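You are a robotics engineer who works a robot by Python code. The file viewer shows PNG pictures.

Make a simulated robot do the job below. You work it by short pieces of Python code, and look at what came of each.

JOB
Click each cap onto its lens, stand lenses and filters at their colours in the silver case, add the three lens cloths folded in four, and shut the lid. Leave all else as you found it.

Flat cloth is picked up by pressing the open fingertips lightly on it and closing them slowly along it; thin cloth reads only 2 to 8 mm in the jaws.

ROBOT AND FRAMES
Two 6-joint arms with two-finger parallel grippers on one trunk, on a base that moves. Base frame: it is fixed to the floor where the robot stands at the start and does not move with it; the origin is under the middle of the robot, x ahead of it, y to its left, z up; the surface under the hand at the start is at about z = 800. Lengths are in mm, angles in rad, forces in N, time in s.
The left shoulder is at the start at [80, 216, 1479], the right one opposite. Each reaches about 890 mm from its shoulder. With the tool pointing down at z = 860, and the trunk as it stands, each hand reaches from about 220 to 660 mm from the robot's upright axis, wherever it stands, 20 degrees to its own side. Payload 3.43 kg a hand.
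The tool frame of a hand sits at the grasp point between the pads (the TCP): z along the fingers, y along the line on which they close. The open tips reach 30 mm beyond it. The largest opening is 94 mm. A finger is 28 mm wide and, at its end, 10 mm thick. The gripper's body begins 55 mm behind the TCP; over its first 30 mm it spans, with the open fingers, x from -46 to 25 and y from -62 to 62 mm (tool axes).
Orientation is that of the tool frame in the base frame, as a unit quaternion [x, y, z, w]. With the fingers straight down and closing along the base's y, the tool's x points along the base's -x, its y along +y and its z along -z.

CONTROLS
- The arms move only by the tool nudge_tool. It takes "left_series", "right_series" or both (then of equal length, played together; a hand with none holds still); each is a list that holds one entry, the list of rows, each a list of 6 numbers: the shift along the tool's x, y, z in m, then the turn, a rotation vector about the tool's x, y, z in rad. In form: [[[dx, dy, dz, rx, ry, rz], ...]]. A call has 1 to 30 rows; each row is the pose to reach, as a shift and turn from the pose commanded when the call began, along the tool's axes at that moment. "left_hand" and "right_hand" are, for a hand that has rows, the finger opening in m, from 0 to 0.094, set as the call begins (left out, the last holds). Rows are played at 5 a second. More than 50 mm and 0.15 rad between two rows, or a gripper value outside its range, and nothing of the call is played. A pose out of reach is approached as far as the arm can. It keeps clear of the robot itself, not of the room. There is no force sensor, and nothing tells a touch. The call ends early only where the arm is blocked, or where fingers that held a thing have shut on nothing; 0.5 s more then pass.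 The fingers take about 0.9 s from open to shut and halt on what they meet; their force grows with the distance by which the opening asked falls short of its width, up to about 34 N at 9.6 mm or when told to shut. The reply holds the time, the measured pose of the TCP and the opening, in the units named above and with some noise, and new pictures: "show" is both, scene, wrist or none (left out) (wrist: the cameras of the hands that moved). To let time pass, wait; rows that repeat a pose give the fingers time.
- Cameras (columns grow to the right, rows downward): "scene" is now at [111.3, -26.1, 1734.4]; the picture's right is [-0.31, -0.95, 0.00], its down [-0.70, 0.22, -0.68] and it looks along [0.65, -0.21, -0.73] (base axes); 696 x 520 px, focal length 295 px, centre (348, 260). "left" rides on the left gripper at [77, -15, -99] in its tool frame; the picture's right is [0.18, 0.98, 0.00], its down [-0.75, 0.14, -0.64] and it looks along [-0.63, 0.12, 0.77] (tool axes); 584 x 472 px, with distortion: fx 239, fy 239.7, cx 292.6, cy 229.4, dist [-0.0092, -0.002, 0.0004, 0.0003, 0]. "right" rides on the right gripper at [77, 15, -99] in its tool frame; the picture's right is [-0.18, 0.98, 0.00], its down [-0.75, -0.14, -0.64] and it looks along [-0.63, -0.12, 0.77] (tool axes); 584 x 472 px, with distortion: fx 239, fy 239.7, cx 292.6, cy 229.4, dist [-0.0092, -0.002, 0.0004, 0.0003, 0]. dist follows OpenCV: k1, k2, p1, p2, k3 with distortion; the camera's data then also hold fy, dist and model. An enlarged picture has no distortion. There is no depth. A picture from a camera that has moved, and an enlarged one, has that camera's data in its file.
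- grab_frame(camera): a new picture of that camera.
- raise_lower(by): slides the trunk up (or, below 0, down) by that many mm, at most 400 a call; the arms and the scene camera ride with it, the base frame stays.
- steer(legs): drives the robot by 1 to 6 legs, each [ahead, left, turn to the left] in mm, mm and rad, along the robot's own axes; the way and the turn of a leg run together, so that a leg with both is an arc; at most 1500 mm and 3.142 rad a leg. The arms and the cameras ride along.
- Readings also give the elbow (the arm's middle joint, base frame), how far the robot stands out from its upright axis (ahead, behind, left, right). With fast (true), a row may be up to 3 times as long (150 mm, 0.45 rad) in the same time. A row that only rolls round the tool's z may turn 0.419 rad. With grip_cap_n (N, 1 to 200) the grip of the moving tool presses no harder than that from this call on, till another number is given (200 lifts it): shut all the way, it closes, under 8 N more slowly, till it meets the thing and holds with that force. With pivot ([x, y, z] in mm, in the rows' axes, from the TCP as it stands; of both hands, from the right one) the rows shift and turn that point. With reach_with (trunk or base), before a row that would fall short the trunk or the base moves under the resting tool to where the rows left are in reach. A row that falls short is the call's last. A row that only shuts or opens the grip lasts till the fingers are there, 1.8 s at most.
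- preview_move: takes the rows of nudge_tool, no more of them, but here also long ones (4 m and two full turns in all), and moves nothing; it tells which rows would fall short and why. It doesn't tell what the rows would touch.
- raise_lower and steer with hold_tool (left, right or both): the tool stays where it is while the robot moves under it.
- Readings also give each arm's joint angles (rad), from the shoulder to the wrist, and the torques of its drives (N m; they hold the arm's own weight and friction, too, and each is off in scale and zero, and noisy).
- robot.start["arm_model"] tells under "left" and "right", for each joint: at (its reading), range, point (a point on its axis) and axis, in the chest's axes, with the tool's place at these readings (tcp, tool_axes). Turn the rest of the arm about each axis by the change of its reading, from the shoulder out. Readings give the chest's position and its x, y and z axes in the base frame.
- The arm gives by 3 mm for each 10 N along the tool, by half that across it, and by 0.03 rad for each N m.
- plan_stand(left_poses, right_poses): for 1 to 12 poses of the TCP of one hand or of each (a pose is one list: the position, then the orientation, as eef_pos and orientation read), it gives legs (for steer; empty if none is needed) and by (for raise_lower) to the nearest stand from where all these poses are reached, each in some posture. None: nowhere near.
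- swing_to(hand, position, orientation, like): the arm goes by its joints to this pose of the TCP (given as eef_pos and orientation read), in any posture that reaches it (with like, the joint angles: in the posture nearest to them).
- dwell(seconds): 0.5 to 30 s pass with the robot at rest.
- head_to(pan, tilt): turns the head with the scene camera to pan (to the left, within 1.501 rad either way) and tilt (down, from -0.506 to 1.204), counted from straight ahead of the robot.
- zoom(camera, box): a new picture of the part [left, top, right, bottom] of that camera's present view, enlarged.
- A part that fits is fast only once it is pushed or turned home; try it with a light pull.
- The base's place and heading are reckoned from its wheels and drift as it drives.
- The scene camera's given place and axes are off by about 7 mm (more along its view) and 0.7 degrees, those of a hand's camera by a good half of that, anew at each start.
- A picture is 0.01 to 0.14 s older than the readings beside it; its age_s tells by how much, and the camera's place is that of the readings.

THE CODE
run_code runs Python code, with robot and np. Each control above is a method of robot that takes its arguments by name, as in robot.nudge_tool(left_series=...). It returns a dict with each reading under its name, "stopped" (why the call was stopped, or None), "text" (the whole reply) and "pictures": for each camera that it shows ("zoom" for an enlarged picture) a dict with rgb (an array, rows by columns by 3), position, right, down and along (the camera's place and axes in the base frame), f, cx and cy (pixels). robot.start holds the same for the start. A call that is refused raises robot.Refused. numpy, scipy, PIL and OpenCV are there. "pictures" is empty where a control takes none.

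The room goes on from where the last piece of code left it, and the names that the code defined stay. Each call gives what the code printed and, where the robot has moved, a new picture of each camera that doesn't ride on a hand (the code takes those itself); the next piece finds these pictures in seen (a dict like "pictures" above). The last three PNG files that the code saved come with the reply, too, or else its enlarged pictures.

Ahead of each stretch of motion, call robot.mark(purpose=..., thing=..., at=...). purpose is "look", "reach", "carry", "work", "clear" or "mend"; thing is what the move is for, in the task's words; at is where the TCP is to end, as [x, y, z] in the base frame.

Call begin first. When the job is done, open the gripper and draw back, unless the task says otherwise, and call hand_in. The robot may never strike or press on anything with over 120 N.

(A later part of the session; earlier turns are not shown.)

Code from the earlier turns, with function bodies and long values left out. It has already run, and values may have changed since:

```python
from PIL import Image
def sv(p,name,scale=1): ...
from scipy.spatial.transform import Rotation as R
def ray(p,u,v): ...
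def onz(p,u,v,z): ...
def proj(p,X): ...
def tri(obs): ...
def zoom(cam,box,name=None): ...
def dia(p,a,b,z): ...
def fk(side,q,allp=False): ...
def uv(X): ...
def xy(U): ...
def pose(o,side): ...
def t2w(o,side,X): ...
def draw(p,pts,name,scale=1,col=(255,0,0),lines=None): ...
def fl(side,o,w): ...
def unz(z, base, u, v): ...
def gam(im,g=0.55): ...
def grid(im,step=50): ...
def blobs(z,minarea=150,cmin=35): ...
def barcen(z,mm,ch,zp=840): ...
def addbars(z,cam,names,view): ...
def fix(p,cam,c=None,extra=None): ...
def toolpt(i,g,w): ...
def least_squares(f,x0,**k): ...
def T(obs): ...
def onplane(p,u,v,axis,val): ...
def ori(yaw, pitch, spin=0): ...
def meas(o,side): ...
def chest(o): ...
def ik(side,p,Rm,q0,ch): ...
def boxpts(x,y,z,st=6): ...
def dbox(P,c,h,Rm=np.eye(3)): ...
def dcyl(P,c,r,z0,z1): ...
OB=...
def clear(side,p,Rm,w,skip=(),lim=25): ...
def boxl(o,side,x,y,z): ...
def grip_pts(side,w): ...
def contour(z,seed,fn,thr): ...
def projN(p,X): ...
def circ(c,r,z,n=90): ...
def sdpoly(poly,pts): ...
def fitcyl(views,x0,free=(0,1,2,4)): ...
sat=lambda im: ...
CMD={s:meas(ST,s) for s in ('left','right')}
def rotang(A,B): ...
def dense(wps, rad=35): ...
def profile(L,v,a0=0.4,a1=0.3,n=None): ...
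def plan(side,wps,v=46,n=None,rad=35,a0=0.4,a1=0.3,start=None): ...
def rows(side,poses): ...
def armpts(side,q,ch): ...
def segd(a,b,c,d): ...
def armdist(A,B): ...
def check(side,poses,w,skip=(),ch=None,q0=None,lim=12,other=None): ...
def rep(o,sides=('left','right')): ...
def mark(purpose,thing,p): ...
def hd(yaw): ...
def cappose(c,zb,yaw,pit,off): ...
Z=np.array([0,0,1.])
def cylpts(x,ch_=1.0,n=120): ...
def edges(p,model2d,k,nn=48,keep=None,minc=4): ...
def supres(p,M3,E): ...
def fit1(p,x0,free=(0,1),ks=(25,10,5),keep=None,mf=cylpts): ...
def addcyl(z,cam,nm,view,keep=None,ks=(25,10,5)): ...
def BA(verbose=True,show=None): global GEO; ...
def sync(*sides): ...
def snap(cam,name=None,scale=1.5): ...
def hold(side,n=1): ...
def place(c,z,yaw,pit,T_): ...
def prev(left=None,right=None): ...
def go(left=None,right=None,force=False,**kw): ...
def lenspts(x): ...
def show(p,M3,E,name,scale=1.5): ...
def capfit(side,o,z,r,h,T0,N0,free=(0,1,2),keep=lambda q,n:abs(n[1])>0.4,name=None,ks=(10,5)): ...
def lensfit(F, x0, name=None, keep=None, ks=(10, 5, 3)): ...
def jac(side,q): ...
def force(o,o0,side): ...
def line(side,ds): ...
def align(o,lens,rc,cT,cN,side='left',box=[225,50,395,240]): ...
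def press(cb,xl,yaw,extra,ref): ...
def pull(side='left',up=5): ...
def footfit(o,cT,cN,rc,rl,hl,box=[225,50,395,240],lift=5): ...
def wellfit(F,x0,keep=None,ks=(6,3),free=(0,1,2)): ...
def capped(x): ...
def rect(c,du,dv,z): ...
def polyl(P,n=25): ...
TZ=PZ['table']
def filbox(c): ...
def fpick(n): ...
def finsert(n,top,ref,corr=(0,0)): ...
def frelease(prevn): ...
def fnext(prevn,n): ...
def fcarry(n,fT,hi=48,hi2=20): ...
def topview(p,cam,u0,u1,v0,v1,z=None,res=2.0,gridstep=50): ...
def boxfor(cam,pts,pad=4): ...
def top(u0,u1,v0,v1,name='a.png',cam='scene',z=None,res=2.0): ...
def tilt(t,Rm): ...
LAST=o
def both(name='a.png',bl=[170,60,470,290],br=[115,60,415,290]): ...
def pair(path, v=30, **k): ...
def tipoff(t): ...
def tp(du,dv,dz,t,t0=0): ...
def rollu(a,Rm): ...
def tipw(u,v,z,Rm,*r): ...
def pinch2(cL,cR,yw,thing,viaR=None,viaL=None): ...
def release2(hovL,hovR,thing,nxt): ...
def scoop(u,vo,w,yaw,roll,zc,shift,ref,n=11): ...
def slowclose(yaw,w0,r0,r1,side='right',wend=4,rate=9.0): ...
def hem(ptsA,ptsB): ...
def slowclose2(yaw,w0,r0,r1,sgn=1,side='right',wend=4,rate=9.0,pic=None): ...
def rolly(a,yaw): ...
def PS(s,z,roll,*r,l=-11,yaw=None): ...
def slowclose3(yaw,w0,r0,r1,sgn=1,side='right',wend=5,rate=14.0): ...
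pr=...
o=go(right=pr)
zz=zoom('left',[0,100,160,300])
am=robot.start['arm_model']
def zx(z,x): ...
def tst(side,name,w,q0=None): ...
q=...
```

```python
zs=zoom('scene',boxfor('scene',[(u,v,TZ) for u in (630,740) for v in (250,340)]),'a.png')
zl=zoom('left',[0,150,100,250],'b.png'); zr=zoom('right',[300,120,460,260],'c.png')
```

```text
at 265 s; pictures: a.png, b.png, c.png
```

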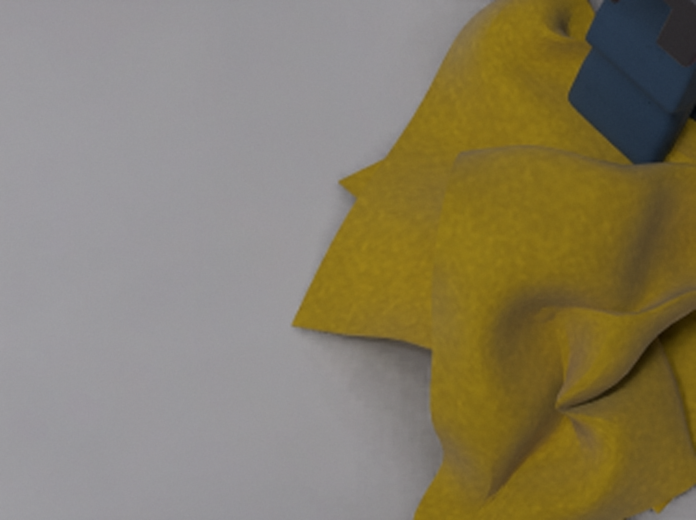

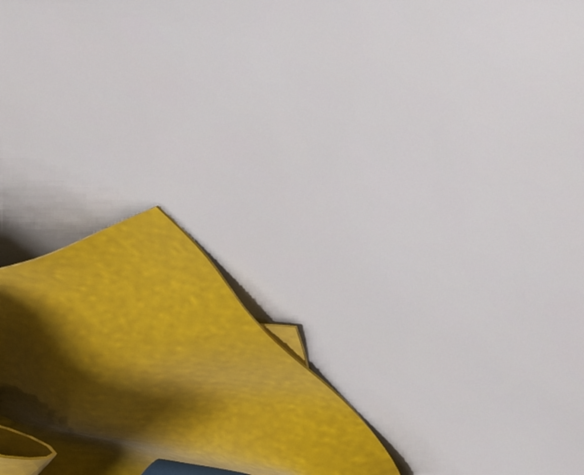

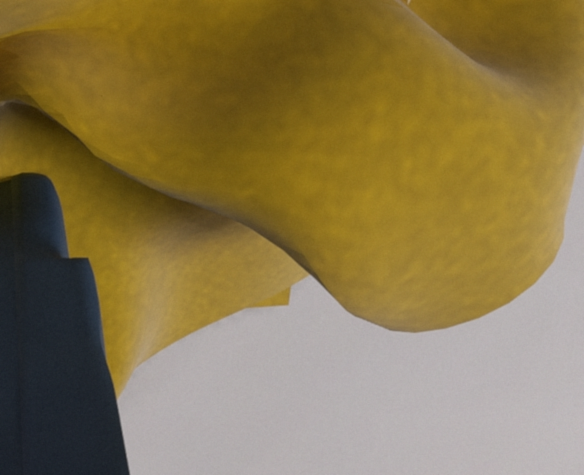

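```python
A=fix(zs,'scene'); Lp=fix(zl,'left'); B=fix(zr,'right')
print('C1',T([(A,292,324),(Lp,159,206)])); print('C2',T([(A,339,182),(Lp,301,324),(B,289,305)]))
for z in (820,835,850): print(z,uv(onz(A,432,330,z)),uv(onz(A,460,155,z)),uv(onz(A,440,445,z)))
print('lobe corner',T([(A,460,155),(B,400,331)]))
```

```text
C1 (array([667.3, 310.5, 800.8]), [0.2, 0.2])
C2 (array([704.9, 298.8, 801.7]), [0.6, 0.3, 0.5])
820 [657.9 277.2 820. ] [703.6 269.  820. ] [628.9 276.1 820. ]
835 [652.2 278.  835. ] [697.1 269.9 835. ] [623.7 276.9 835. ]
850 [646.5 278.7 850. ] [690.6 270.8 850. ] [618.5 277.7 850. ]
lobe corner (array([691.9, 270.8, 848.1]), [0.4, 0.4])
at 265 s; pictures: none, as the robot has not moved
```

```python
from scipy.spatial.distance import cdist
def check2(pl,pr,wl=30,wr=30,skip=()):
    ch=chest(LAST); qL=LAST['left_joint angles']; qR=LAST['right_joint angles']; n=max(len(pl),len(pr)); pl=pl+[pl[-1]]*(n-len(pl)); pr=pr+[pr[-1]]*(n-len(pr))
    GL=np.vstack(list(grip_pts('left',wl).values())); GR=np.vstack(list(grip_pts('right',wr).values())); dm=1e9; am_=1e9; e=0; QL=[];QR=[]; worst={}
    for k,((p,Rl),(r,Rr)) in enumerate(zip(pl,pr)):
        qL,e1=ik('left',p,Rl,qL,ch); qR,e2=ik('right',r,Rr,qR,ch); e=max(e,e1,e2); QL.append(qL); QR.append(qR)
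        dm=min(dm,cdist(p+GL@Rl.T,r+GR@Rr.T).min()); am_=min(am_,armdist(armpts('left',qL,ch),armpts('right',qR,ch)))
        for s,pp,RR,w in (('left',p,Rl,wl),('right',r,Rr,wr)):
            for nn,d in clear(s,pp,RR,w,skip,12).items():
                if d<worst.get(s[0]+nn,(1e9,))[0]: worst[s[0]+nn]=(d,k)
    QL=np.array(QL);QR=np.array(QR)
    f=lambda Q:'q1 %.2f..%.2f el %.2f..%.2f wr %.2f..%.2f roll %.2f..%.2f step %.2f'%(Q[:,0].min(),Q[:,0].max(),Q[:,3].min(),Q[:,3].max(),Q[:,5].min(),Q[:,5].max(),Q[:,6].min(),Q[:,6].max(),np.abs(np.diff(Q,axis=0)).max() if len(Q)>1 else 0)
    print('rows',n,'ik',round(e,1),'hands',round(dm),'arms',round(am_),worst); print(' L',f(QL)); print(' R',f(QR))
def plan2(wl,wr,v=46,**k):
    n=max(len(plan('left',wl,v=v,**k)),len(plan('right',wr,v=v,**k))); return plan('left',wl,v=v,n=n,**k),plan('right',wr,v=v,n=n,**k)
RBR=zx([0,1,0],[0,0,1])
p0,R0=CMD['right']
wr=[(p0+[4,-6,70],R0,25),tipw(690,150,920,zx([0,0.55,-0.83],[-1,0.3,0.2]),40),tipw(660,130,940,RBR)]
C1=np.array([667.3,310.5]); dg=np.array([0.41,-0.91]); RgL=rolly(-0.03,24)
hvL=tipw(*(C1+dg*2),TZ+48,RgL)
wl=[tipw(720,420,915,ori(8,0),50),hvL]
pl,pr=plan2(wl,wr)
check2(pl,pr,28,24); print(prev(pl,pr)[:300])
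```

```text
rows 23 ik 8.2 hands 119 arms 98 {}
 L q1 -0.55..0.19 el 1.35..1.62 wr -1.82..-1.60 roll -0.94..0.97 step 0.10
 R q1 -0.16..0.52 el 0.81..1.62 wr -2.01..-1.62 roll -0.62..1.04 step 0.14
right hand would fall short: row 18, 19, 20, 21, 22, 23 (row 18: joint 5 at its end (1 is at the shoulder); short by 6.0 mm and 0.14 rad; the last pose is in reach with the trunk moved by -350.0 mm; with reach_with the robot looks for a place from which the rows are in reach)
at 265 s; pictures: scene
```

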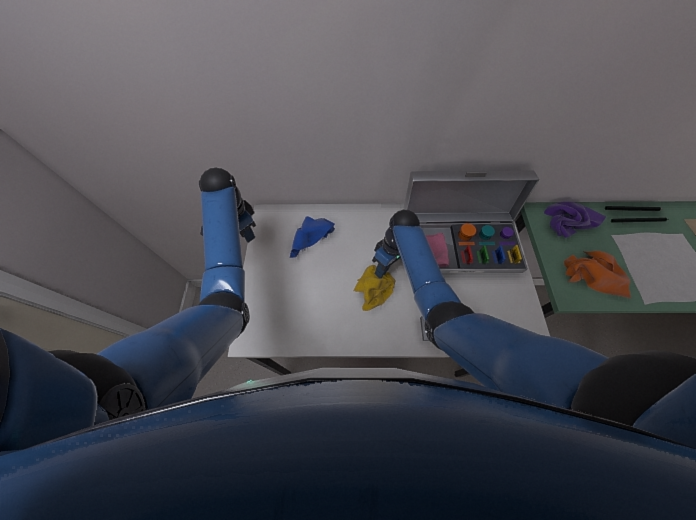

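```python
RBR=zx([0.45,0.87,-0.2],[0,0,1])
wr=[(p0+[4,-6,70],R0,25),tipw(690,160,905,zx([0.25,0.5,-0.83],[-1,0.4,0.2]),40),tipw(660,135,935,RBR)]
pl,pr=plan2(wl,wr)
check2(pl,pr,28,24); t=prev(pl,pr); print(t[:300])
if 'every row' in t:
    mark('clear','yellow lens cloth',pr[-1][0])
    o=go(right=hold('right'),rw=22,grip_cap_n=200,quiet=True)
    mark('mend','yellow lens cloth',hvL[0]-45*Z)
    o=go(left=pl,right=pr,lw=28); Oref=o
    zl=zoom('left',[150,20,450,260],'a.png'); top(560,780,160,380,'b.png',res=3)
```

```text
rows 25 ik 0.0 hands 105 arms 93 {}
 L q1 -0.55..0.19 el 1.35..1.62 wr -1.82..-1.60 roll -0.95..0.97 step 0.09
 R q1 -0.16..0.60 el 1.10..1.78 wr -1.79..-1.55 roll -0.62..1.32 step 0.14
every row is in reach
left at [667.6 309.  878.4] err [-0.1 -0.5  1.4] rot [-3.9  4.6  1.1] w 28.0 q [-0.545, 0.168, 0.0, 1.459, 0.023, -1.604, 0.972]
right at [646.4 108.2 940.3] err [-0.1 -0.7 -0.7] rot [2.4 5.2 1.2] w 22.0 q [0.606, -0.101, 0.0, 1.443, 1.342, -1.658, 1.325]
t 271.0 stopped None chest z 1453.7
at 271 s; pictures: scene, a.png, b.png
```

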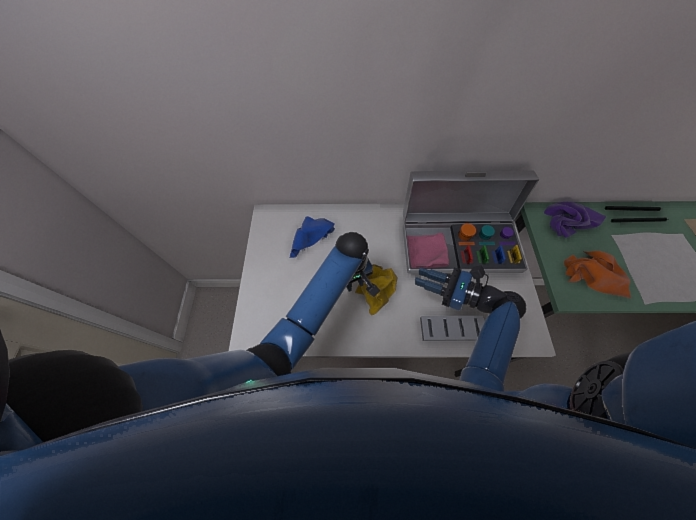

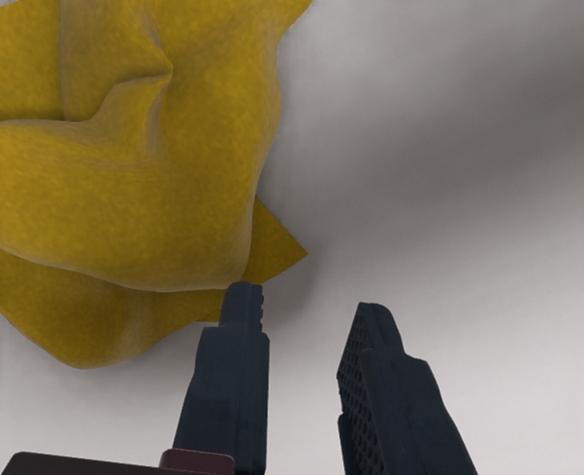

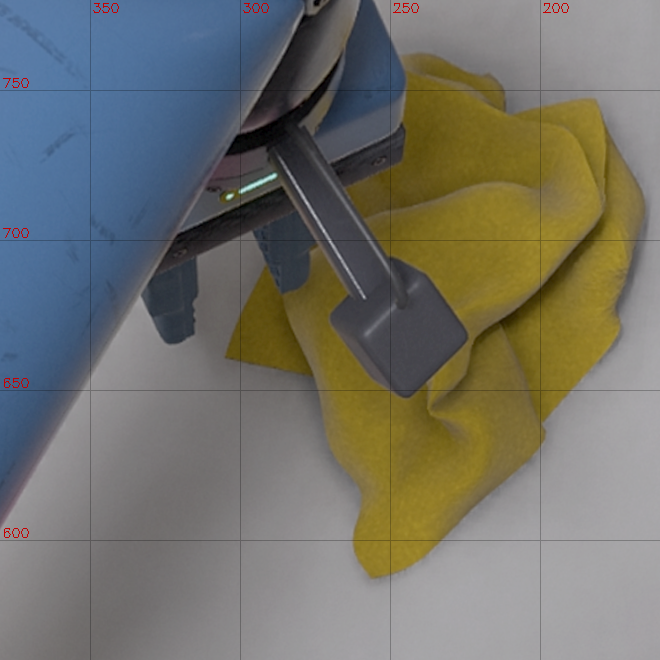

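```python
zr=zoom('right',boxfor('right',[(u,v,z) for u in (600,740) for v in (220,330) for z in (800,860)]),'a.png'); zs=zoom('scene',boxfor('scene',[(u,v,TZ) for u in (630,720) for v in (260,340)]),'b.png')
Lp=fix(zl,'left'); print(uv(onz(Lp,307,254,800.8)), uv(onz(Lp,258,197,806)), uv(onz(Lp,245,283,803)))
for z in (825,835,845): print(z,[np.round(uv(onz(Lp,*p,z))[:2],1).tolist() for p in ((243,275),(252,220),(265,150),(280,70))])
```

```text
[659.5 304.3 800.8] [651.5 276.9 806. ] [682.5 290.2 803. ]
825 [[671.1, 284.7], [653.7, 277.5], [634.7, 270.2], [616.5, 263.2]]
835 [[667.0, 283.3], [650.8, 276.6], [633.0, 269.7], [616.0, 263.2]]
845 [[663.0, 281.9], [647.8, 275.6], [631.3, 269.2], [615.5, 263.2]]
at 271 s; pictures: a.png, b.png
```

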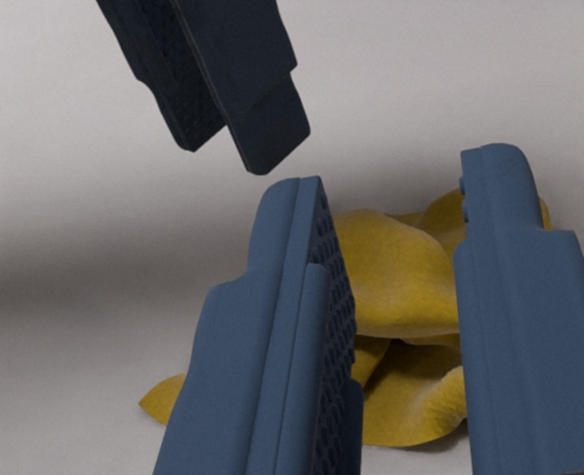

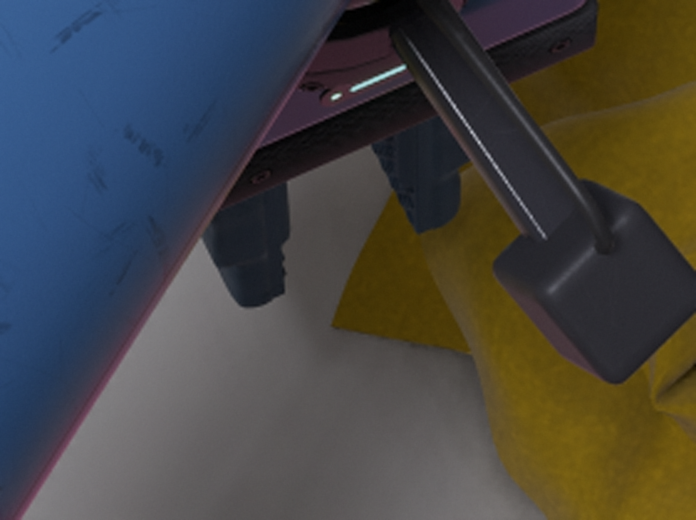

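```python
C1=np.array([659.5,304.3]); dg=np.array([0.36,-0.93]); RgL=rolly(-0.05,21); sync('left')
pl=plan('left',[tipw(*(C1-dg*6),TZ+20,RgL,8),tipw(*(C1+dg*10),TZ+6,RgL)],v=13,a1=0.22)
o=go(left=pl); Oref=o
zl=zoom('left',[170,60,420,260],'a.png'); Lp=fix(zl,'left')
```

```text
left at [662.9 296.6 834.5] err [ 0.3  0.2 -0.5] rot [ 0.1 -0.4  1.5] w 28.0 q [-0.572, 0.183, 0.0, 1.3, 0.03, -1.442, 0.942]
t 272.7 stopped None chest z 1453.7
at 273 s; pictures: scene, a.png
```

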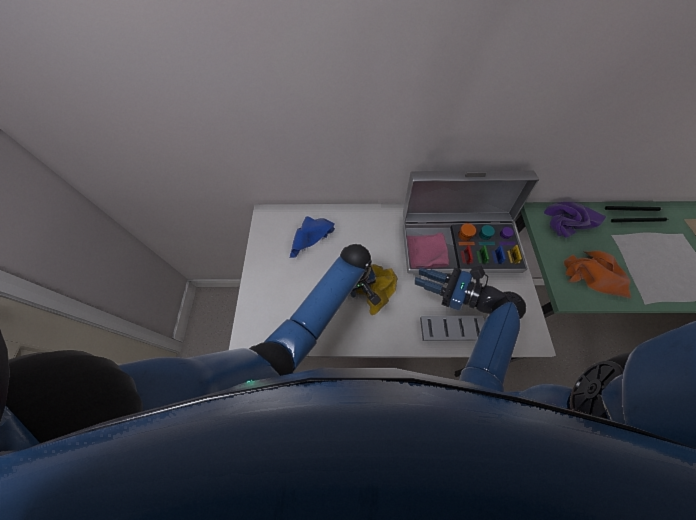

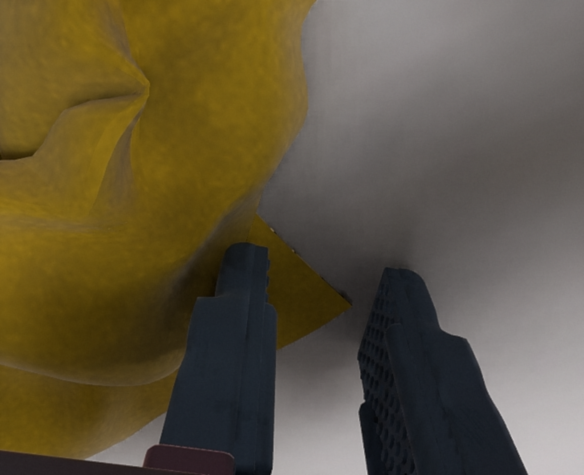

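```python
c=uv(onz(Lp,351,305,800.8))[:2]; print(c)
RgL=rolly(-0.025,21); g=tipw(*(c+dg*11.5),TZ+0.4,RgL)
d=g[0]-CMD['left'][0]
o=go(left=[(CMD['left'][0]+d*0.6,RgL),g]); print(force(o,Oref,'left')[0])
o=slowclose3(21,28,-0.025,-0.04,sgn=-1,side='left',wend=2,rate=12)
zoom('left',[170,60,420,260],'a.png')
o=go(left=hold('left'),lw=0,grip_cap_n=20,quiet=True); print(o['left_gripper_width'])
zoom('left',[170,60,420,260],'b.png')
```

```text
[659.5 303.2]
left at [664.4 293.  831.1] err [ 1.  -0.3  1.7] rot [-2.5 -2.2  1.5] w 28.0 q [-0.585, 0.206, 0.0, 1.257, 0.014, -1.44, 0.958]
t 273.5 stopped None chest z 1453.8
[ 0.5 -0.3 -5. ]
w 2.0 z 831.2 276.0
1.6
at 277 s; pictures: scene, a.png, b.png
```

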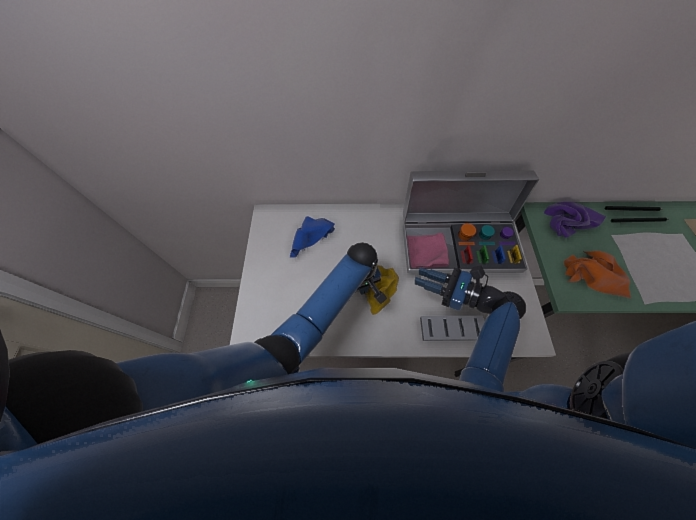

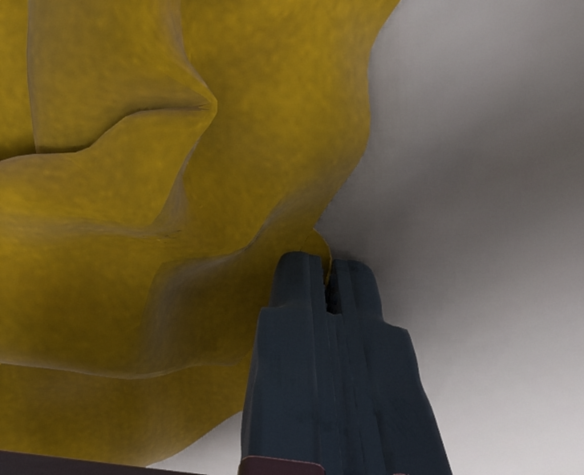

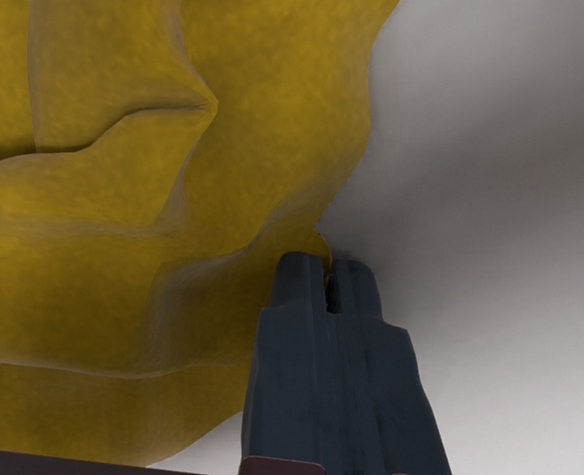

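```python
p0,R0=CMD['left']; t0=p0+R0@[0,0,30]
RH=zx([0.85,-0.15,-0.5],[0,-1,0])
pl=plan('left',[tipw(t0[0]-8,t0[1]+22,835,rolly(-0.1,27),15),tipw(665,370,960,rolly(-0.45,58),50),tipw(690,410,1180,RH)],v=44,a1=0.4)
check2(pl,hold('right'),2,22,('table',))
mark('mend','yellow lens cloth',pl[-1][0])
o=go(left=pl); print(o['left_gripper_width'])
snap('right','a.png'); zs=zoom('scene',boxfor('scene',[(u,v,z) for u in (620,770) for v in (320,500) for z in (820,1180)]),'b.png'); snap('left','c.png')
```

```text
rows 13 ik 13.6 hands 94 arms 78 {}
 L q1 -0.58..-0.38 el 1.33..2.57 wr -1.52..-1.32 roll 0.99..1.88 step 0.18
 R q1 0.60..0.60 el 1.45..1.45 wr -1.65..-1.65 roll 1.32..1.32 step 0.00
Traceback (most recent call last):
  File "code134", line 6, in <module>
    o=go(left=pl); print(o['left_gripper_width'])
  File "code29", line 13, in go
    if 'every row is in reach' not in t and not force: raise RuntimeError(t)
                                                       ^^^^^^^^^^^^^^^^^^^^^
RuntimeError: left hand would fall short: row 12, 13 (row 12: joint 3 at its end (1 is at the shoulder); short by 16.0 mm and 0.052 rad; the last pose is in reach with the trunk moved by 50.0 mm; with reach_with the robot looks for a place from which the rows are in reach)
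at 277 s; pictures: scene
```

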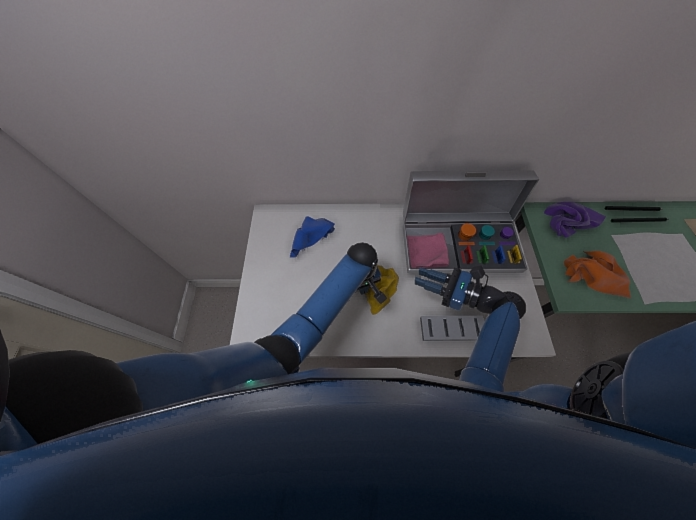

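```python
RH=zx([0.9,-0.2,-0.35],[0,-1,0])
pl=plan('left',[tipw(t0[0]-8,t0[1]+22,835,rolly(-0.1,27),15),tipw(675,365,960,rolly(-0.5,56),50),tipw(715,400,1178,RH)],v=42,a1=0.45)
check2(pl,hold('right'),2,22,('table',))
mark('mend','yellow lens cloth',pl[-1][0])
o=go(left=pl); print(o['left_gripper_width'])
snap('right','a.png'); zs=zoom('scene',boxfor('scene',[(u,v,z) for u in (640,790) for v in (310,490) for z in (820,1180)]),'b.png'); snap('left','c.png')
```

```text
rows 15 ik 0.0 hands 93 arms 77 {}
 L q1 -0.58..-0.36 el 1.31..2.51 wr -1.51..-1.04 roll 0.99..1.84 step 0.17
 R q1 0.60..0.60 el 1.45..1.45 wr -1.65..-1.65 roll 1.32..1.32 step 0.00
left at [ 686.9  406.2 1188.9] err [-0.7  0.1  0.3] rot [-0.6 -1.3 -5. ] w 1.6 q [-0.415, -0.286, 0.0, 2.519, -0.216, -1.04, 1.831]
t 280.1 stopped None chest z 1453.7
1.6
at 282 s; pictures: scene, a.png, b.png, c.png
```

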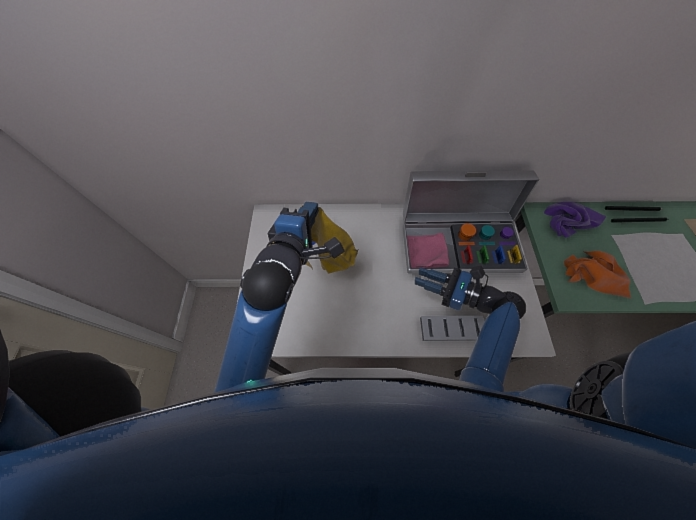

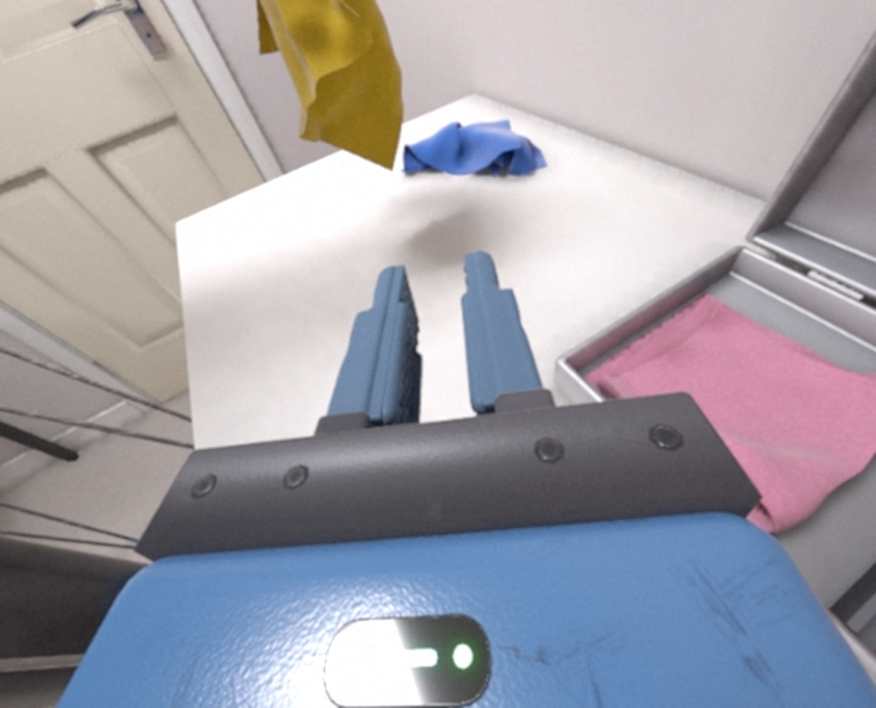

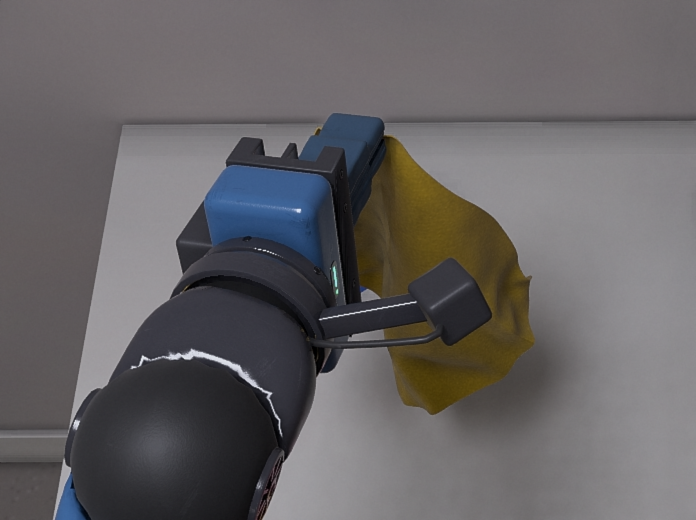

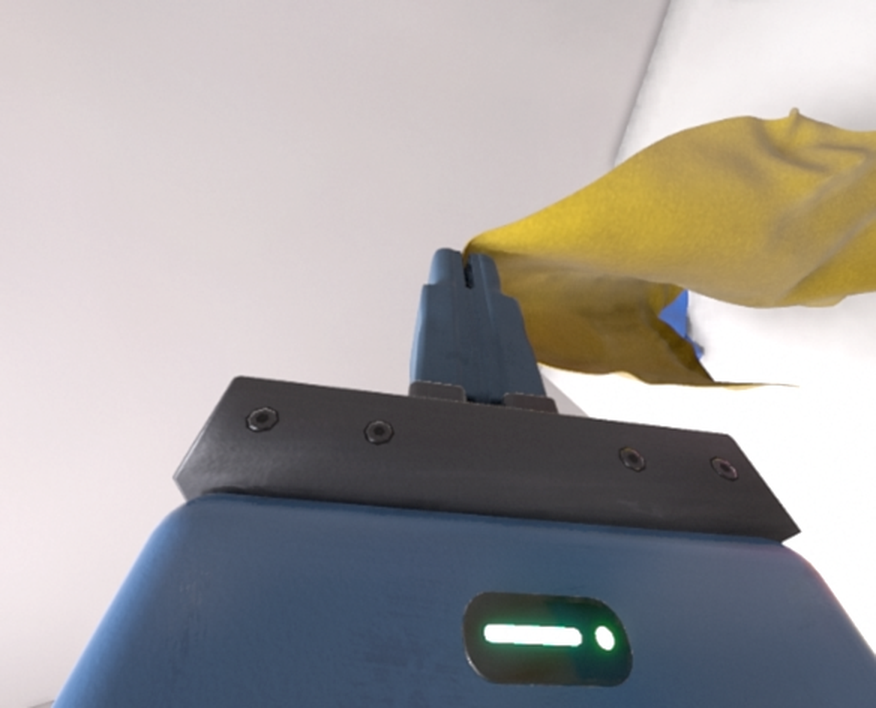

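```python
def zg(cam,box,name,g=0.7,sc=1.5):
    z=zoom(cam,box); im=Image.fromarray(gam(z['rgb'],g)); 
    if sc!=1: im=im.resize((int(im.width*sc),int(im.height*sc)),Image.LANCZOS)
    im.save(name); return fix(z,cam)
B=zg('right',[140,0,310,140],'a.png',sc=1); A=zg('scene',[285,195,385,285],'b.png',sc=1); Lp=zg('left',[300,40,584,290],'c.png',sc=1)
```

```text
at 285 s; pictures: a.png, b.png, c.png
```

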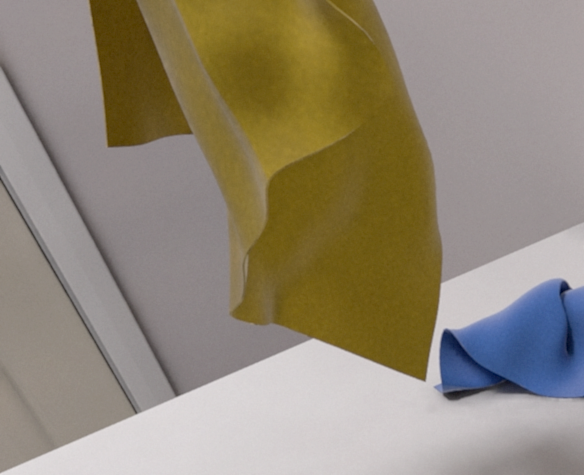

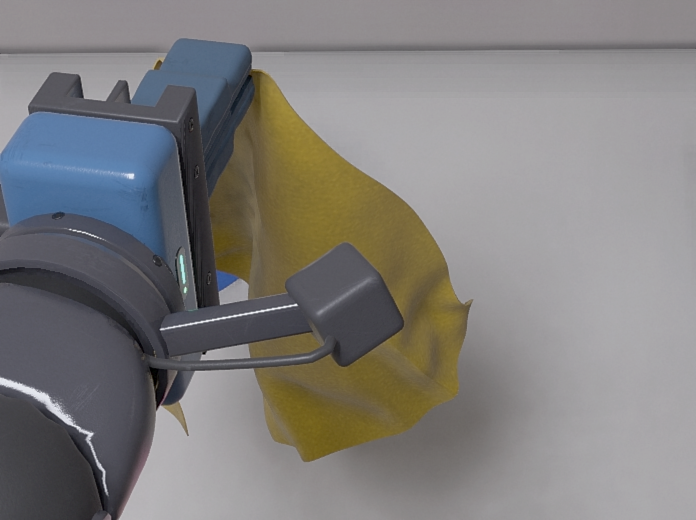

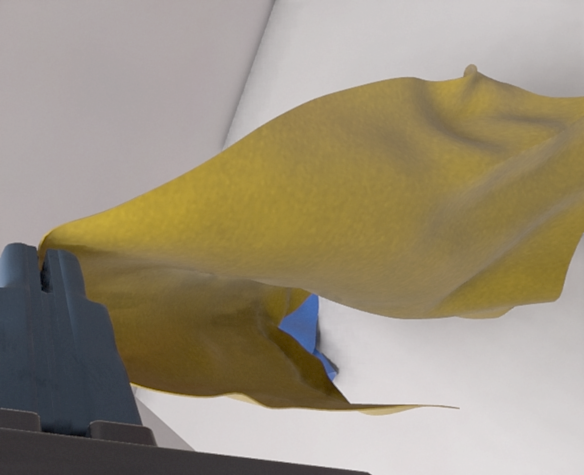

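```python
print('D',T([(B,107,147),(A,188,436),(Lp,459,408)]))
print('spike',T([(A,472,300),(Lp,472,66)]), T([(A,472,300),(Lp,472,66),(B,375,42)]))
print('kink',T([(A,307,461),(B,232,315)]),T([(A,307,461),(Lp,560,300)]))
print('e',T([(A,457,396),(B,268,180)]))
def zc(cam,box,name,sc=1.5,lo=1,hi=99.5):
    z=zoom(cam,box); a=z['rgb'].astype(float); l,h=np.percentile(a,[lo,hi]); a=np.clip((a-l)/(h-l),0,1)**0.7*255
    im=Image.fromarray(a.astype(np.uint8)); im=im.resize((int(im.width*sc),int(im.height*sc)),Image.LANCZOS); im.save(name); return fix(z,cam)
B2=zc('right',[195,0,275,65],'a.png',sc=1); A2=zc('scene',[335,228,370,275],'b.png',sc=1); L2=zc('left',[470,50,584,140],'c.png',sc=1)
```

```text
D (array([659. , 432.4, 975.9]), [0.6, 1.2, 1.3])
spike (array([ 709.9,  302.9, 1009.5]), [0.5, 0.5]) (array([719.5, 300.6, 995.7]), [2.1, 3.0, 4.2])
kink (array([669.4, 382.7, 925.5]), [0.9, 0.9]) (array([663.5, 380.7, 936.4]), [1.0, 1.0])
e (array([682.3, 309.3, 975.1]), [3.2, 3.2])
at 285 s; pictures: a.png, b.png, c.png
```

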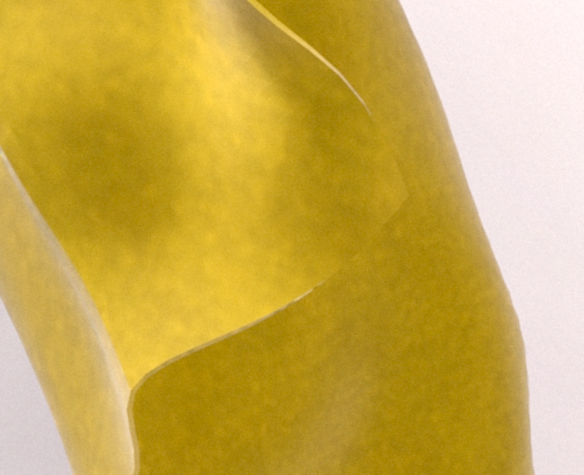

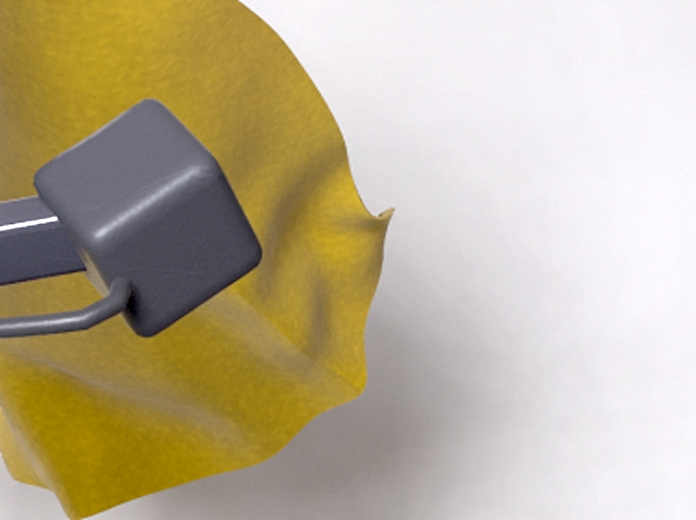

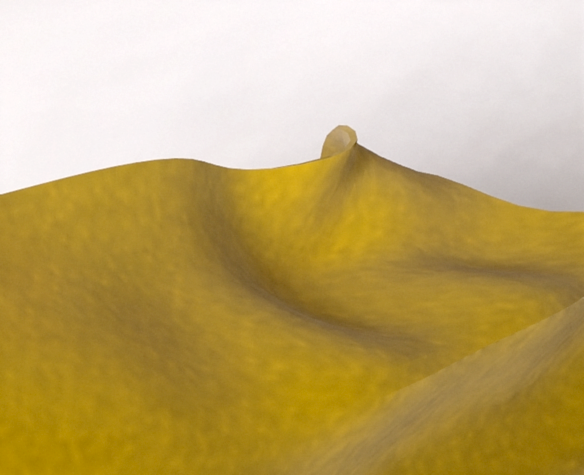

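```python
print('tip',T([(B2,407,197),(A2,392,210),(L2,342,126)]))
def hem2(A,ptsA,B,ptsB):
    p=np.array(ptsB,float); s=np.r_[0,np.cumsum(np.linalg.norm(np.diff(p,axis=0),axis=1))]; t=np.linspace(0,s[-1],150); Bd=np.c_[np.interp(t,s,p[:,0]),np.interp(t,s,p[:,1])]
    out=[]
    for a in ptsA:
        r=[T([(A,*a),(B,*b)]) for b in Bd]; k=int(np.argmin([np.max(np.abs(e)) for X,e in r])); print(a,np.round(Bd[k]),np.round(r[k][0],1),np.round(r[k][1],1)); out.append(r[k][0])
    return out
hem2(B2,[(407,197),(390,150),(370,110),(335,70),(295,35),(255,0)],A2,[(392,210),(378,217),(360,205),(348,150),(310,80),(240,0)]); print()
hem2(B2,[(400,215),(360,255),(315,290),(220,335),(160,365),(133,390),(130,450)],A2,[(392,210),(383,250),(367,320),(366,385),(320,412),(270,460),(80,518)]);
```

```text
tip (array([721.5, 300. , 987.5]), [0.7, 2.4, 2.3])
(407, 197) [385. 213.] [722.5 303.7 986.1] [0. 0.]
(390, 150) [359. 199.] [724.3 310.3 990. ] [0. 0.]
(370, 110) [358. 196.] [723.  310.5 994.3] [0. 0.]
(335, 70) [358. 197.] [719.8 310.5 999. ] [0. 0.]
(295, 35) [392. 210.] [ 713.2  302.6 1004.2] [0. 0.]
(255, 0) [385. 213.] [ 710.1  304.3 1008. ] [0. 0.]

(400, 215) [389. 223.] [720.6 302.8 984.8] [0.1 0.1]
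(360, 255) [383. 249.] [714.5 304.4 982.3] [0.1 0.1]
(315, 290) [376. 279.] [707.6 306.1 980.1] [0. 0.]
(220, 335) [367. 331.] [693.9 308.6 978.8] [0.1 0.1]
(160, 365) [366. 365.] [685.  308.8 978.1] [0. 0.]
(133, 390) [366. 385.] [680.3 309.  976.6] [0.1 0.1]
(130, 450) [332. 405.] [678.7 317.3 968.8] [0.1 0.1]
at 285 s; pictures: none, as the robot has not moved
```

```python
Rz=lambda d:R.from_euler('z',d,degrees=True).as_matrix()
RH2=Rz(-75)@RH
RB=zx([-0.1,0.98,0.12],[0,0,1])
pl,pr=plan2([tipw(745,375,1176,RH2)],[tipw(663,280,975,RB)],v=36,a1=0.5)
check2(pl,pr,2,40); t=prev(pl,pr); print(t[:300])
if 'every row' in t:
    mark('mend','yellow lens cloth',pr[-1][0]+[0,70,5])
    o=go(left=pl,right=pr,rw=44)
    import time; time.sleep(1.5)
    B=zg('right',[130,0,450,260],'a.png',sc=1.3); A=zg('scene',[285,195,405,305],'b.png',sc=1.3); snap('left','c.png',1)
```

```text
rows 14 ik 0.0 hands 205 arms 165 {}
 L q1 -0.38..0.16 el 1.85..2.51 wr -1.85..-1.03 roll 0.60..1.76 step 0.21
 R q1 0.14..0.59 el 0.98..1.44 wr -1.84..-1.66 roll 1.19..1.32 step 0.05
every row is in reach
left at [ 743.4  402.7 1186.9] err [-0.4 -0.4  0.3] rot [ 2.1 -3.2 -3.3] w 1.6 q [0.148, 0.298, 0.0, 1.848, 1.311, -1.847, 0.595]
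right at [666.  249.8 971.2] err [-0.  -0.5 -0.2] rot [-1.   7.6 -5. ] w 44.0 q [0.138, 0.185, 0.0, 0.984, 1.592, -1.84, 1.194]
t 288.8 stopped None chest z 1453.7
at 292 s; pictures: scene, a.png, b.png, c.png
```

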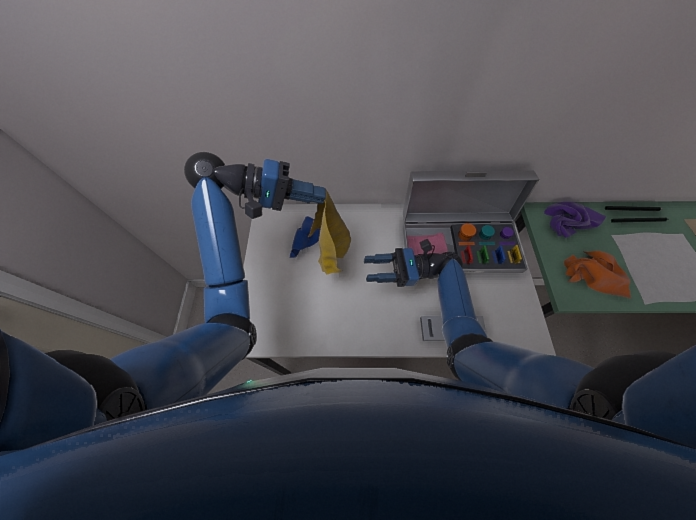

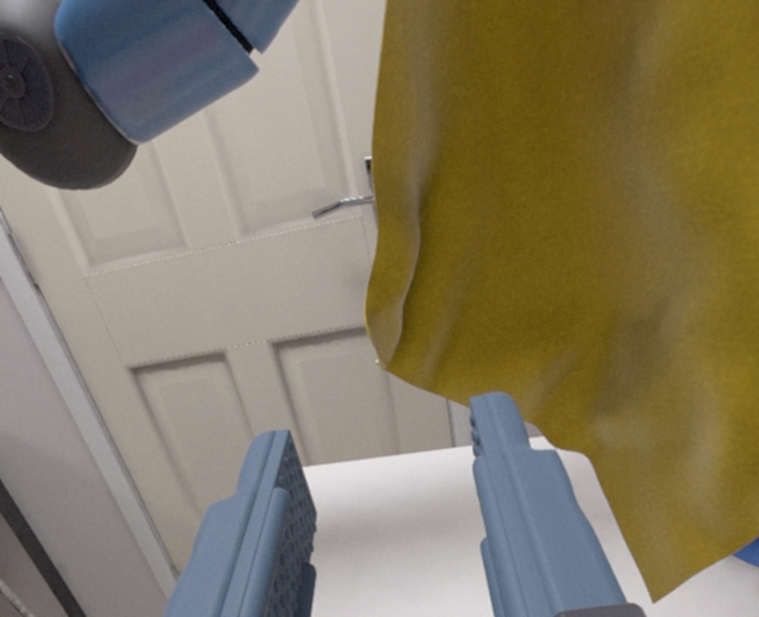

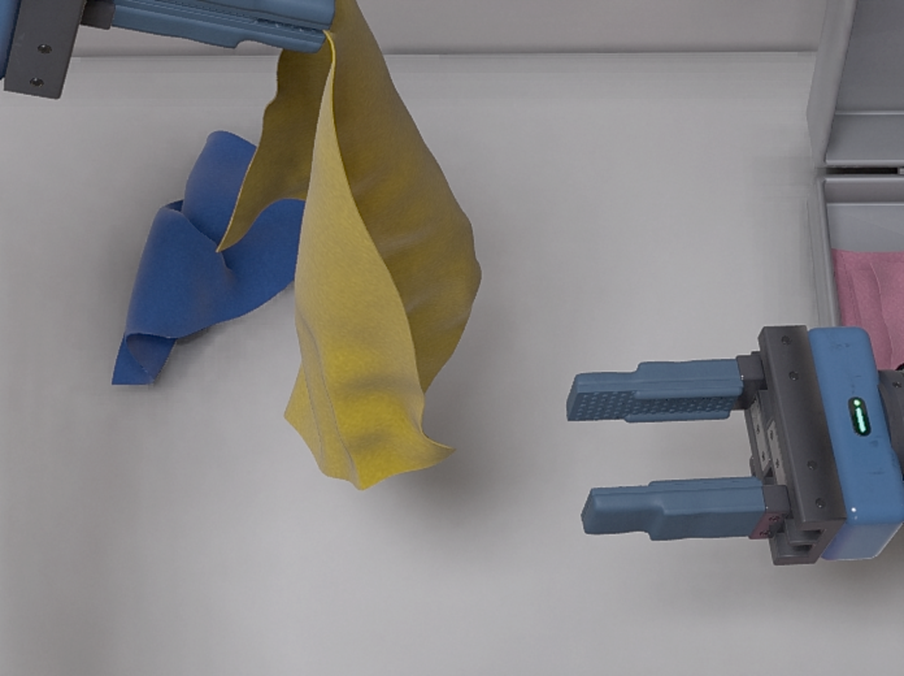

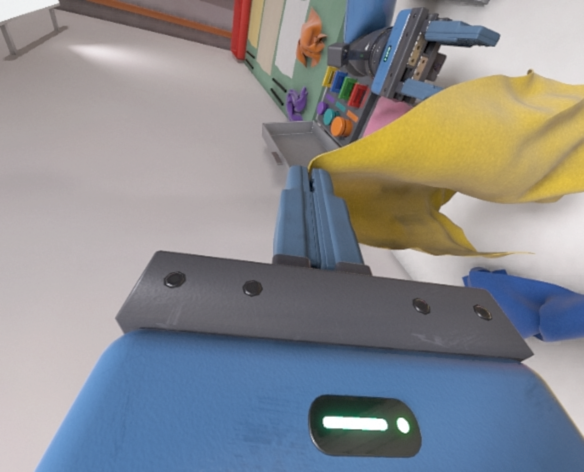

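```python
B=zc('right',[255,70,345,180],'a.png',sc=1); A=zc('scene',[310,245,355,285],'b.png',sc=1)
```

```text
at 292 s; pictures: a.png, b.png
```

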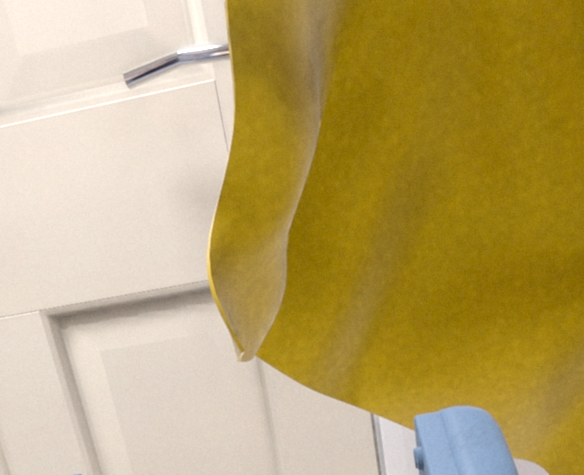

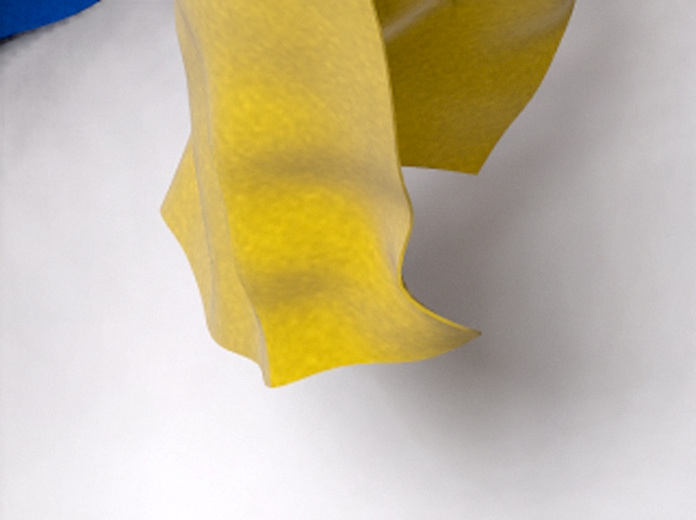

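```python
ims=[]
for k in range(4):
    z=zoom('scene',[310,235,360,285]); ims.append(z['rgb'][::2,::2]); time.sleep(0.25)
Image.fromarray(gam(np.hstack(ims),0.7)).save('a.png')
print('tip',T([(A,481,333),(B,288,232)]),T([(A,481,333),(B,245,358)]))
hem2(A,[(481,333),(430,355),(370,362),(320,370),(270,387)],B,[(288,232),(283,290),(262,345),(245,360),(225,325),(210,270),(215,220)]); print()
hem2(A,[(481,333),(440,315),(405,285),(410,215),(398,150),(385,50)],B,[(288,232),(300,190),(320,120),(330,60),(335,0)]);
```

```text
tip (array([ 657.7,  340.8, 1000.2]), [10.3, 10.3]) (array([654.7, 339.5, 984.3]), [0.7, 0.7])
(481, 333) [244. 359.] [654.6 339.5 984.2] [0.6 0.6]
(430, 355) [244. 359.] [652.  350.1 981. ] [1.3 1.3]
(370, 362) [244. 359.] [650.8 362.  978.2] [0.3 0.3]
(320, 370) [247. 358.] [649.8 372.2 975.7] [0. 0.]
(270, 387) [246. 359.] [647.5 382.5 972.7] [0. 0.]

(481, 333) [288. 232.] [ 657.7  340.8 1000.2] [10.3 10.3]
(440, 315) [288. 232.] [ 659.   348.5 1000. ] [7.7 7.7]
(405, 285) [288. 232.] [ 661.5  354.8 1000.5] [4.2 4.2]
(410, 215) [298. 197.] [ 668.5  352.8 1008.4] [0.1 0.1]
(398, 150) [324.  98.] [ 675.4  354.6 1022.9] [0. 0.]
(385, 50) [335.   2.] [ 683.5  356.2 1038.8] [4.7 4.7]
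at 292 s; pictures: a.png
```

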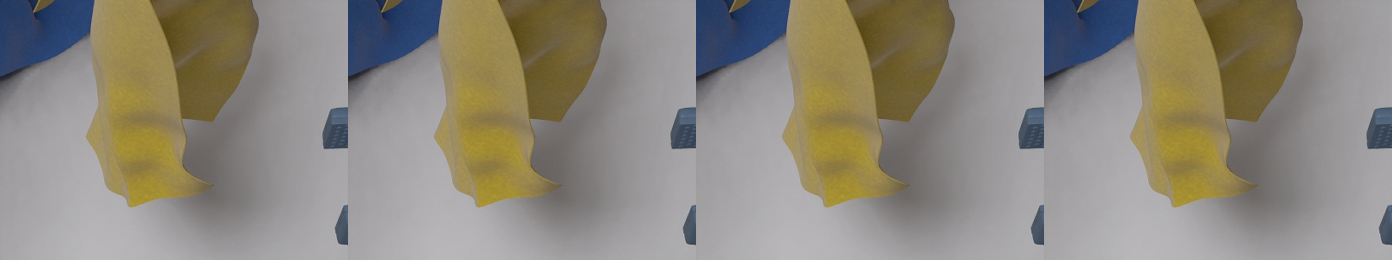

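```python
RB2=zx([-0.05,0.97,0.22],[0.22,0,1]); g=tipw(656,367,990,RB2)
pr=plan('right',[tipw(657,330,982,RB2,15),g],v=20,a1=0.3); check2(hold('left'),pr,2,44)
o=go(right=pr)
B=zc('right',[215,90,395,260],'a.png',sc=1); A=zc('scene',[305,240,365,290],'b.png',sc=1)
```

```text
rows 8 ik 0.0 hands 174 arms 120 {}
 L q1 0.15..0.15 el 1.85..1.85 wr -1.85..-1.85 roll 0.60..0.60 step 0.00
 R q1 -0.11..0.12 el 0.97..1.02 wr -1.83..-1.62 roll 1.20..1.38 step 0.05
right at [658.2 337.5 983. ] err [ 0.7 -0.3 -0.4] rot [2.8 3.  2.3] w 44.0 q [-0.105, 0.138, 0.0, 1.016, 1.794, -1.621, 1.377]
t 293.7 stopped None chest z 1453.7
at 294 s; pictures: scene, a.png, b.png
```

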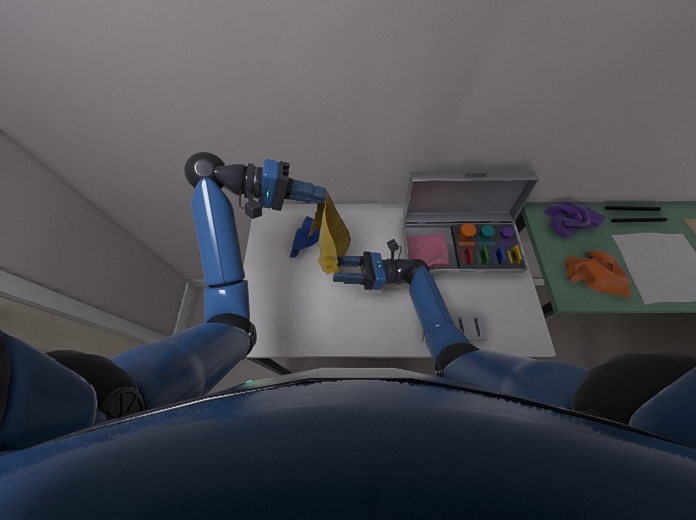

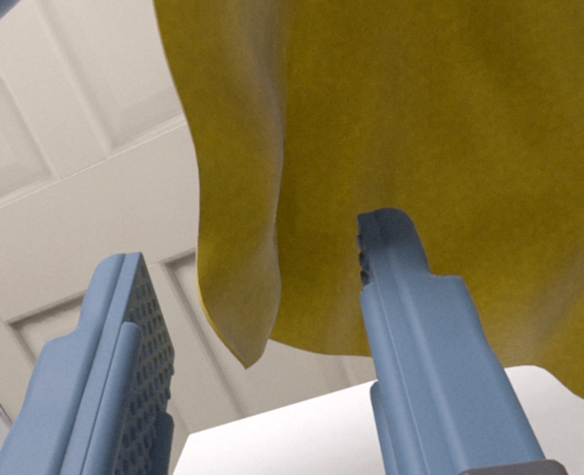

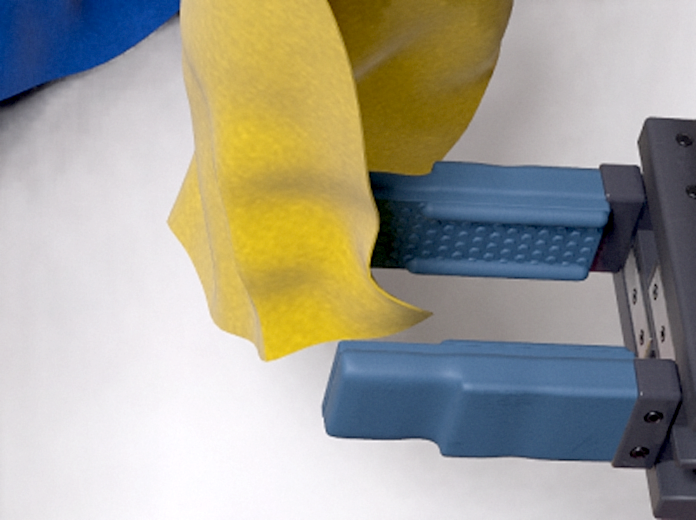

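```python
o=go(right=hold('right'),rw=0,grip_cap_n=20,quiet=True); print(o['right_gripper_width'])
def HP(u,z,f,half=104,vc=300,*r):
    # two-corner hold; f = forward share of the tool direction
    out=[]
    for sg in (1,-1):
        zt=np.array([f,-sg*0.70,-np.sqrt(max(0.51-f*f,0.0))]); out.append(tipw(u,vc+sg*half,z,zx(zt,[0,-sg,0]),*r))
    return out
a,b=HP(640,1072,0.33)
pl,pr=plan2([a],[b],v=32,a1=0.45); check2(pl,pr,2,2); t=prev(pl,pr); print(t[:300])
tipsof=lambda w:w[0]+w[1]@[0,0,30]
print(np.round([np.linalg.norm(tipsof(x)-tipsof(y)) for x,y in zip(pl,pr)]))
if 'every row' in t and o['right_gripper_width']>0.5:
    mark('work','yellow lens cloth',b[0])
    o=go(left=pl,right=pr); time.sleep(1.0)
    A=zg('scene',[270,190,440,330],'a.png',sc=1.3); snap('left','b.png',1); snap('right','c.png',1)
```

```text
1.6
rows 15 ik 0.0 hands 126 arms 82 {}
 L q1 0.15..0.17 el 1.87..2.31 wr -1.84..-1.69 roll 0.63..1.52 step 0.07
 R q1 -0.09..0.27 el 1.09..2.29 wr -1.78..-1.60 roll 1.40..1.56 step 0.13
every row is in reach
[201. 191. 179. 168. 160. 154. 150. 149. 151. 156. 164. 175. 188. 201.
 208.]
left at [ 629.8  424.8 1091. ] err [-0.3 -0.2  0. ] rot [-2.5 -4.9 -2.8] w 1.6 q [0.148, -0.211, 0.0, 2.313, 0.845, -1.691, 1.518]
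right at [ 630.8  174.  1090.7] err [ 0.7 -1.  -0.3] rot [1.4 3.1 4.9] w 1.6 q [0.269, -0.176, 0.0, 2.281, 0.901, -1.789, 1.45]
t 299.7 stopped None chest z 1453.7
at 302 s; pictures: scene, a.png, b.png, c.png
```

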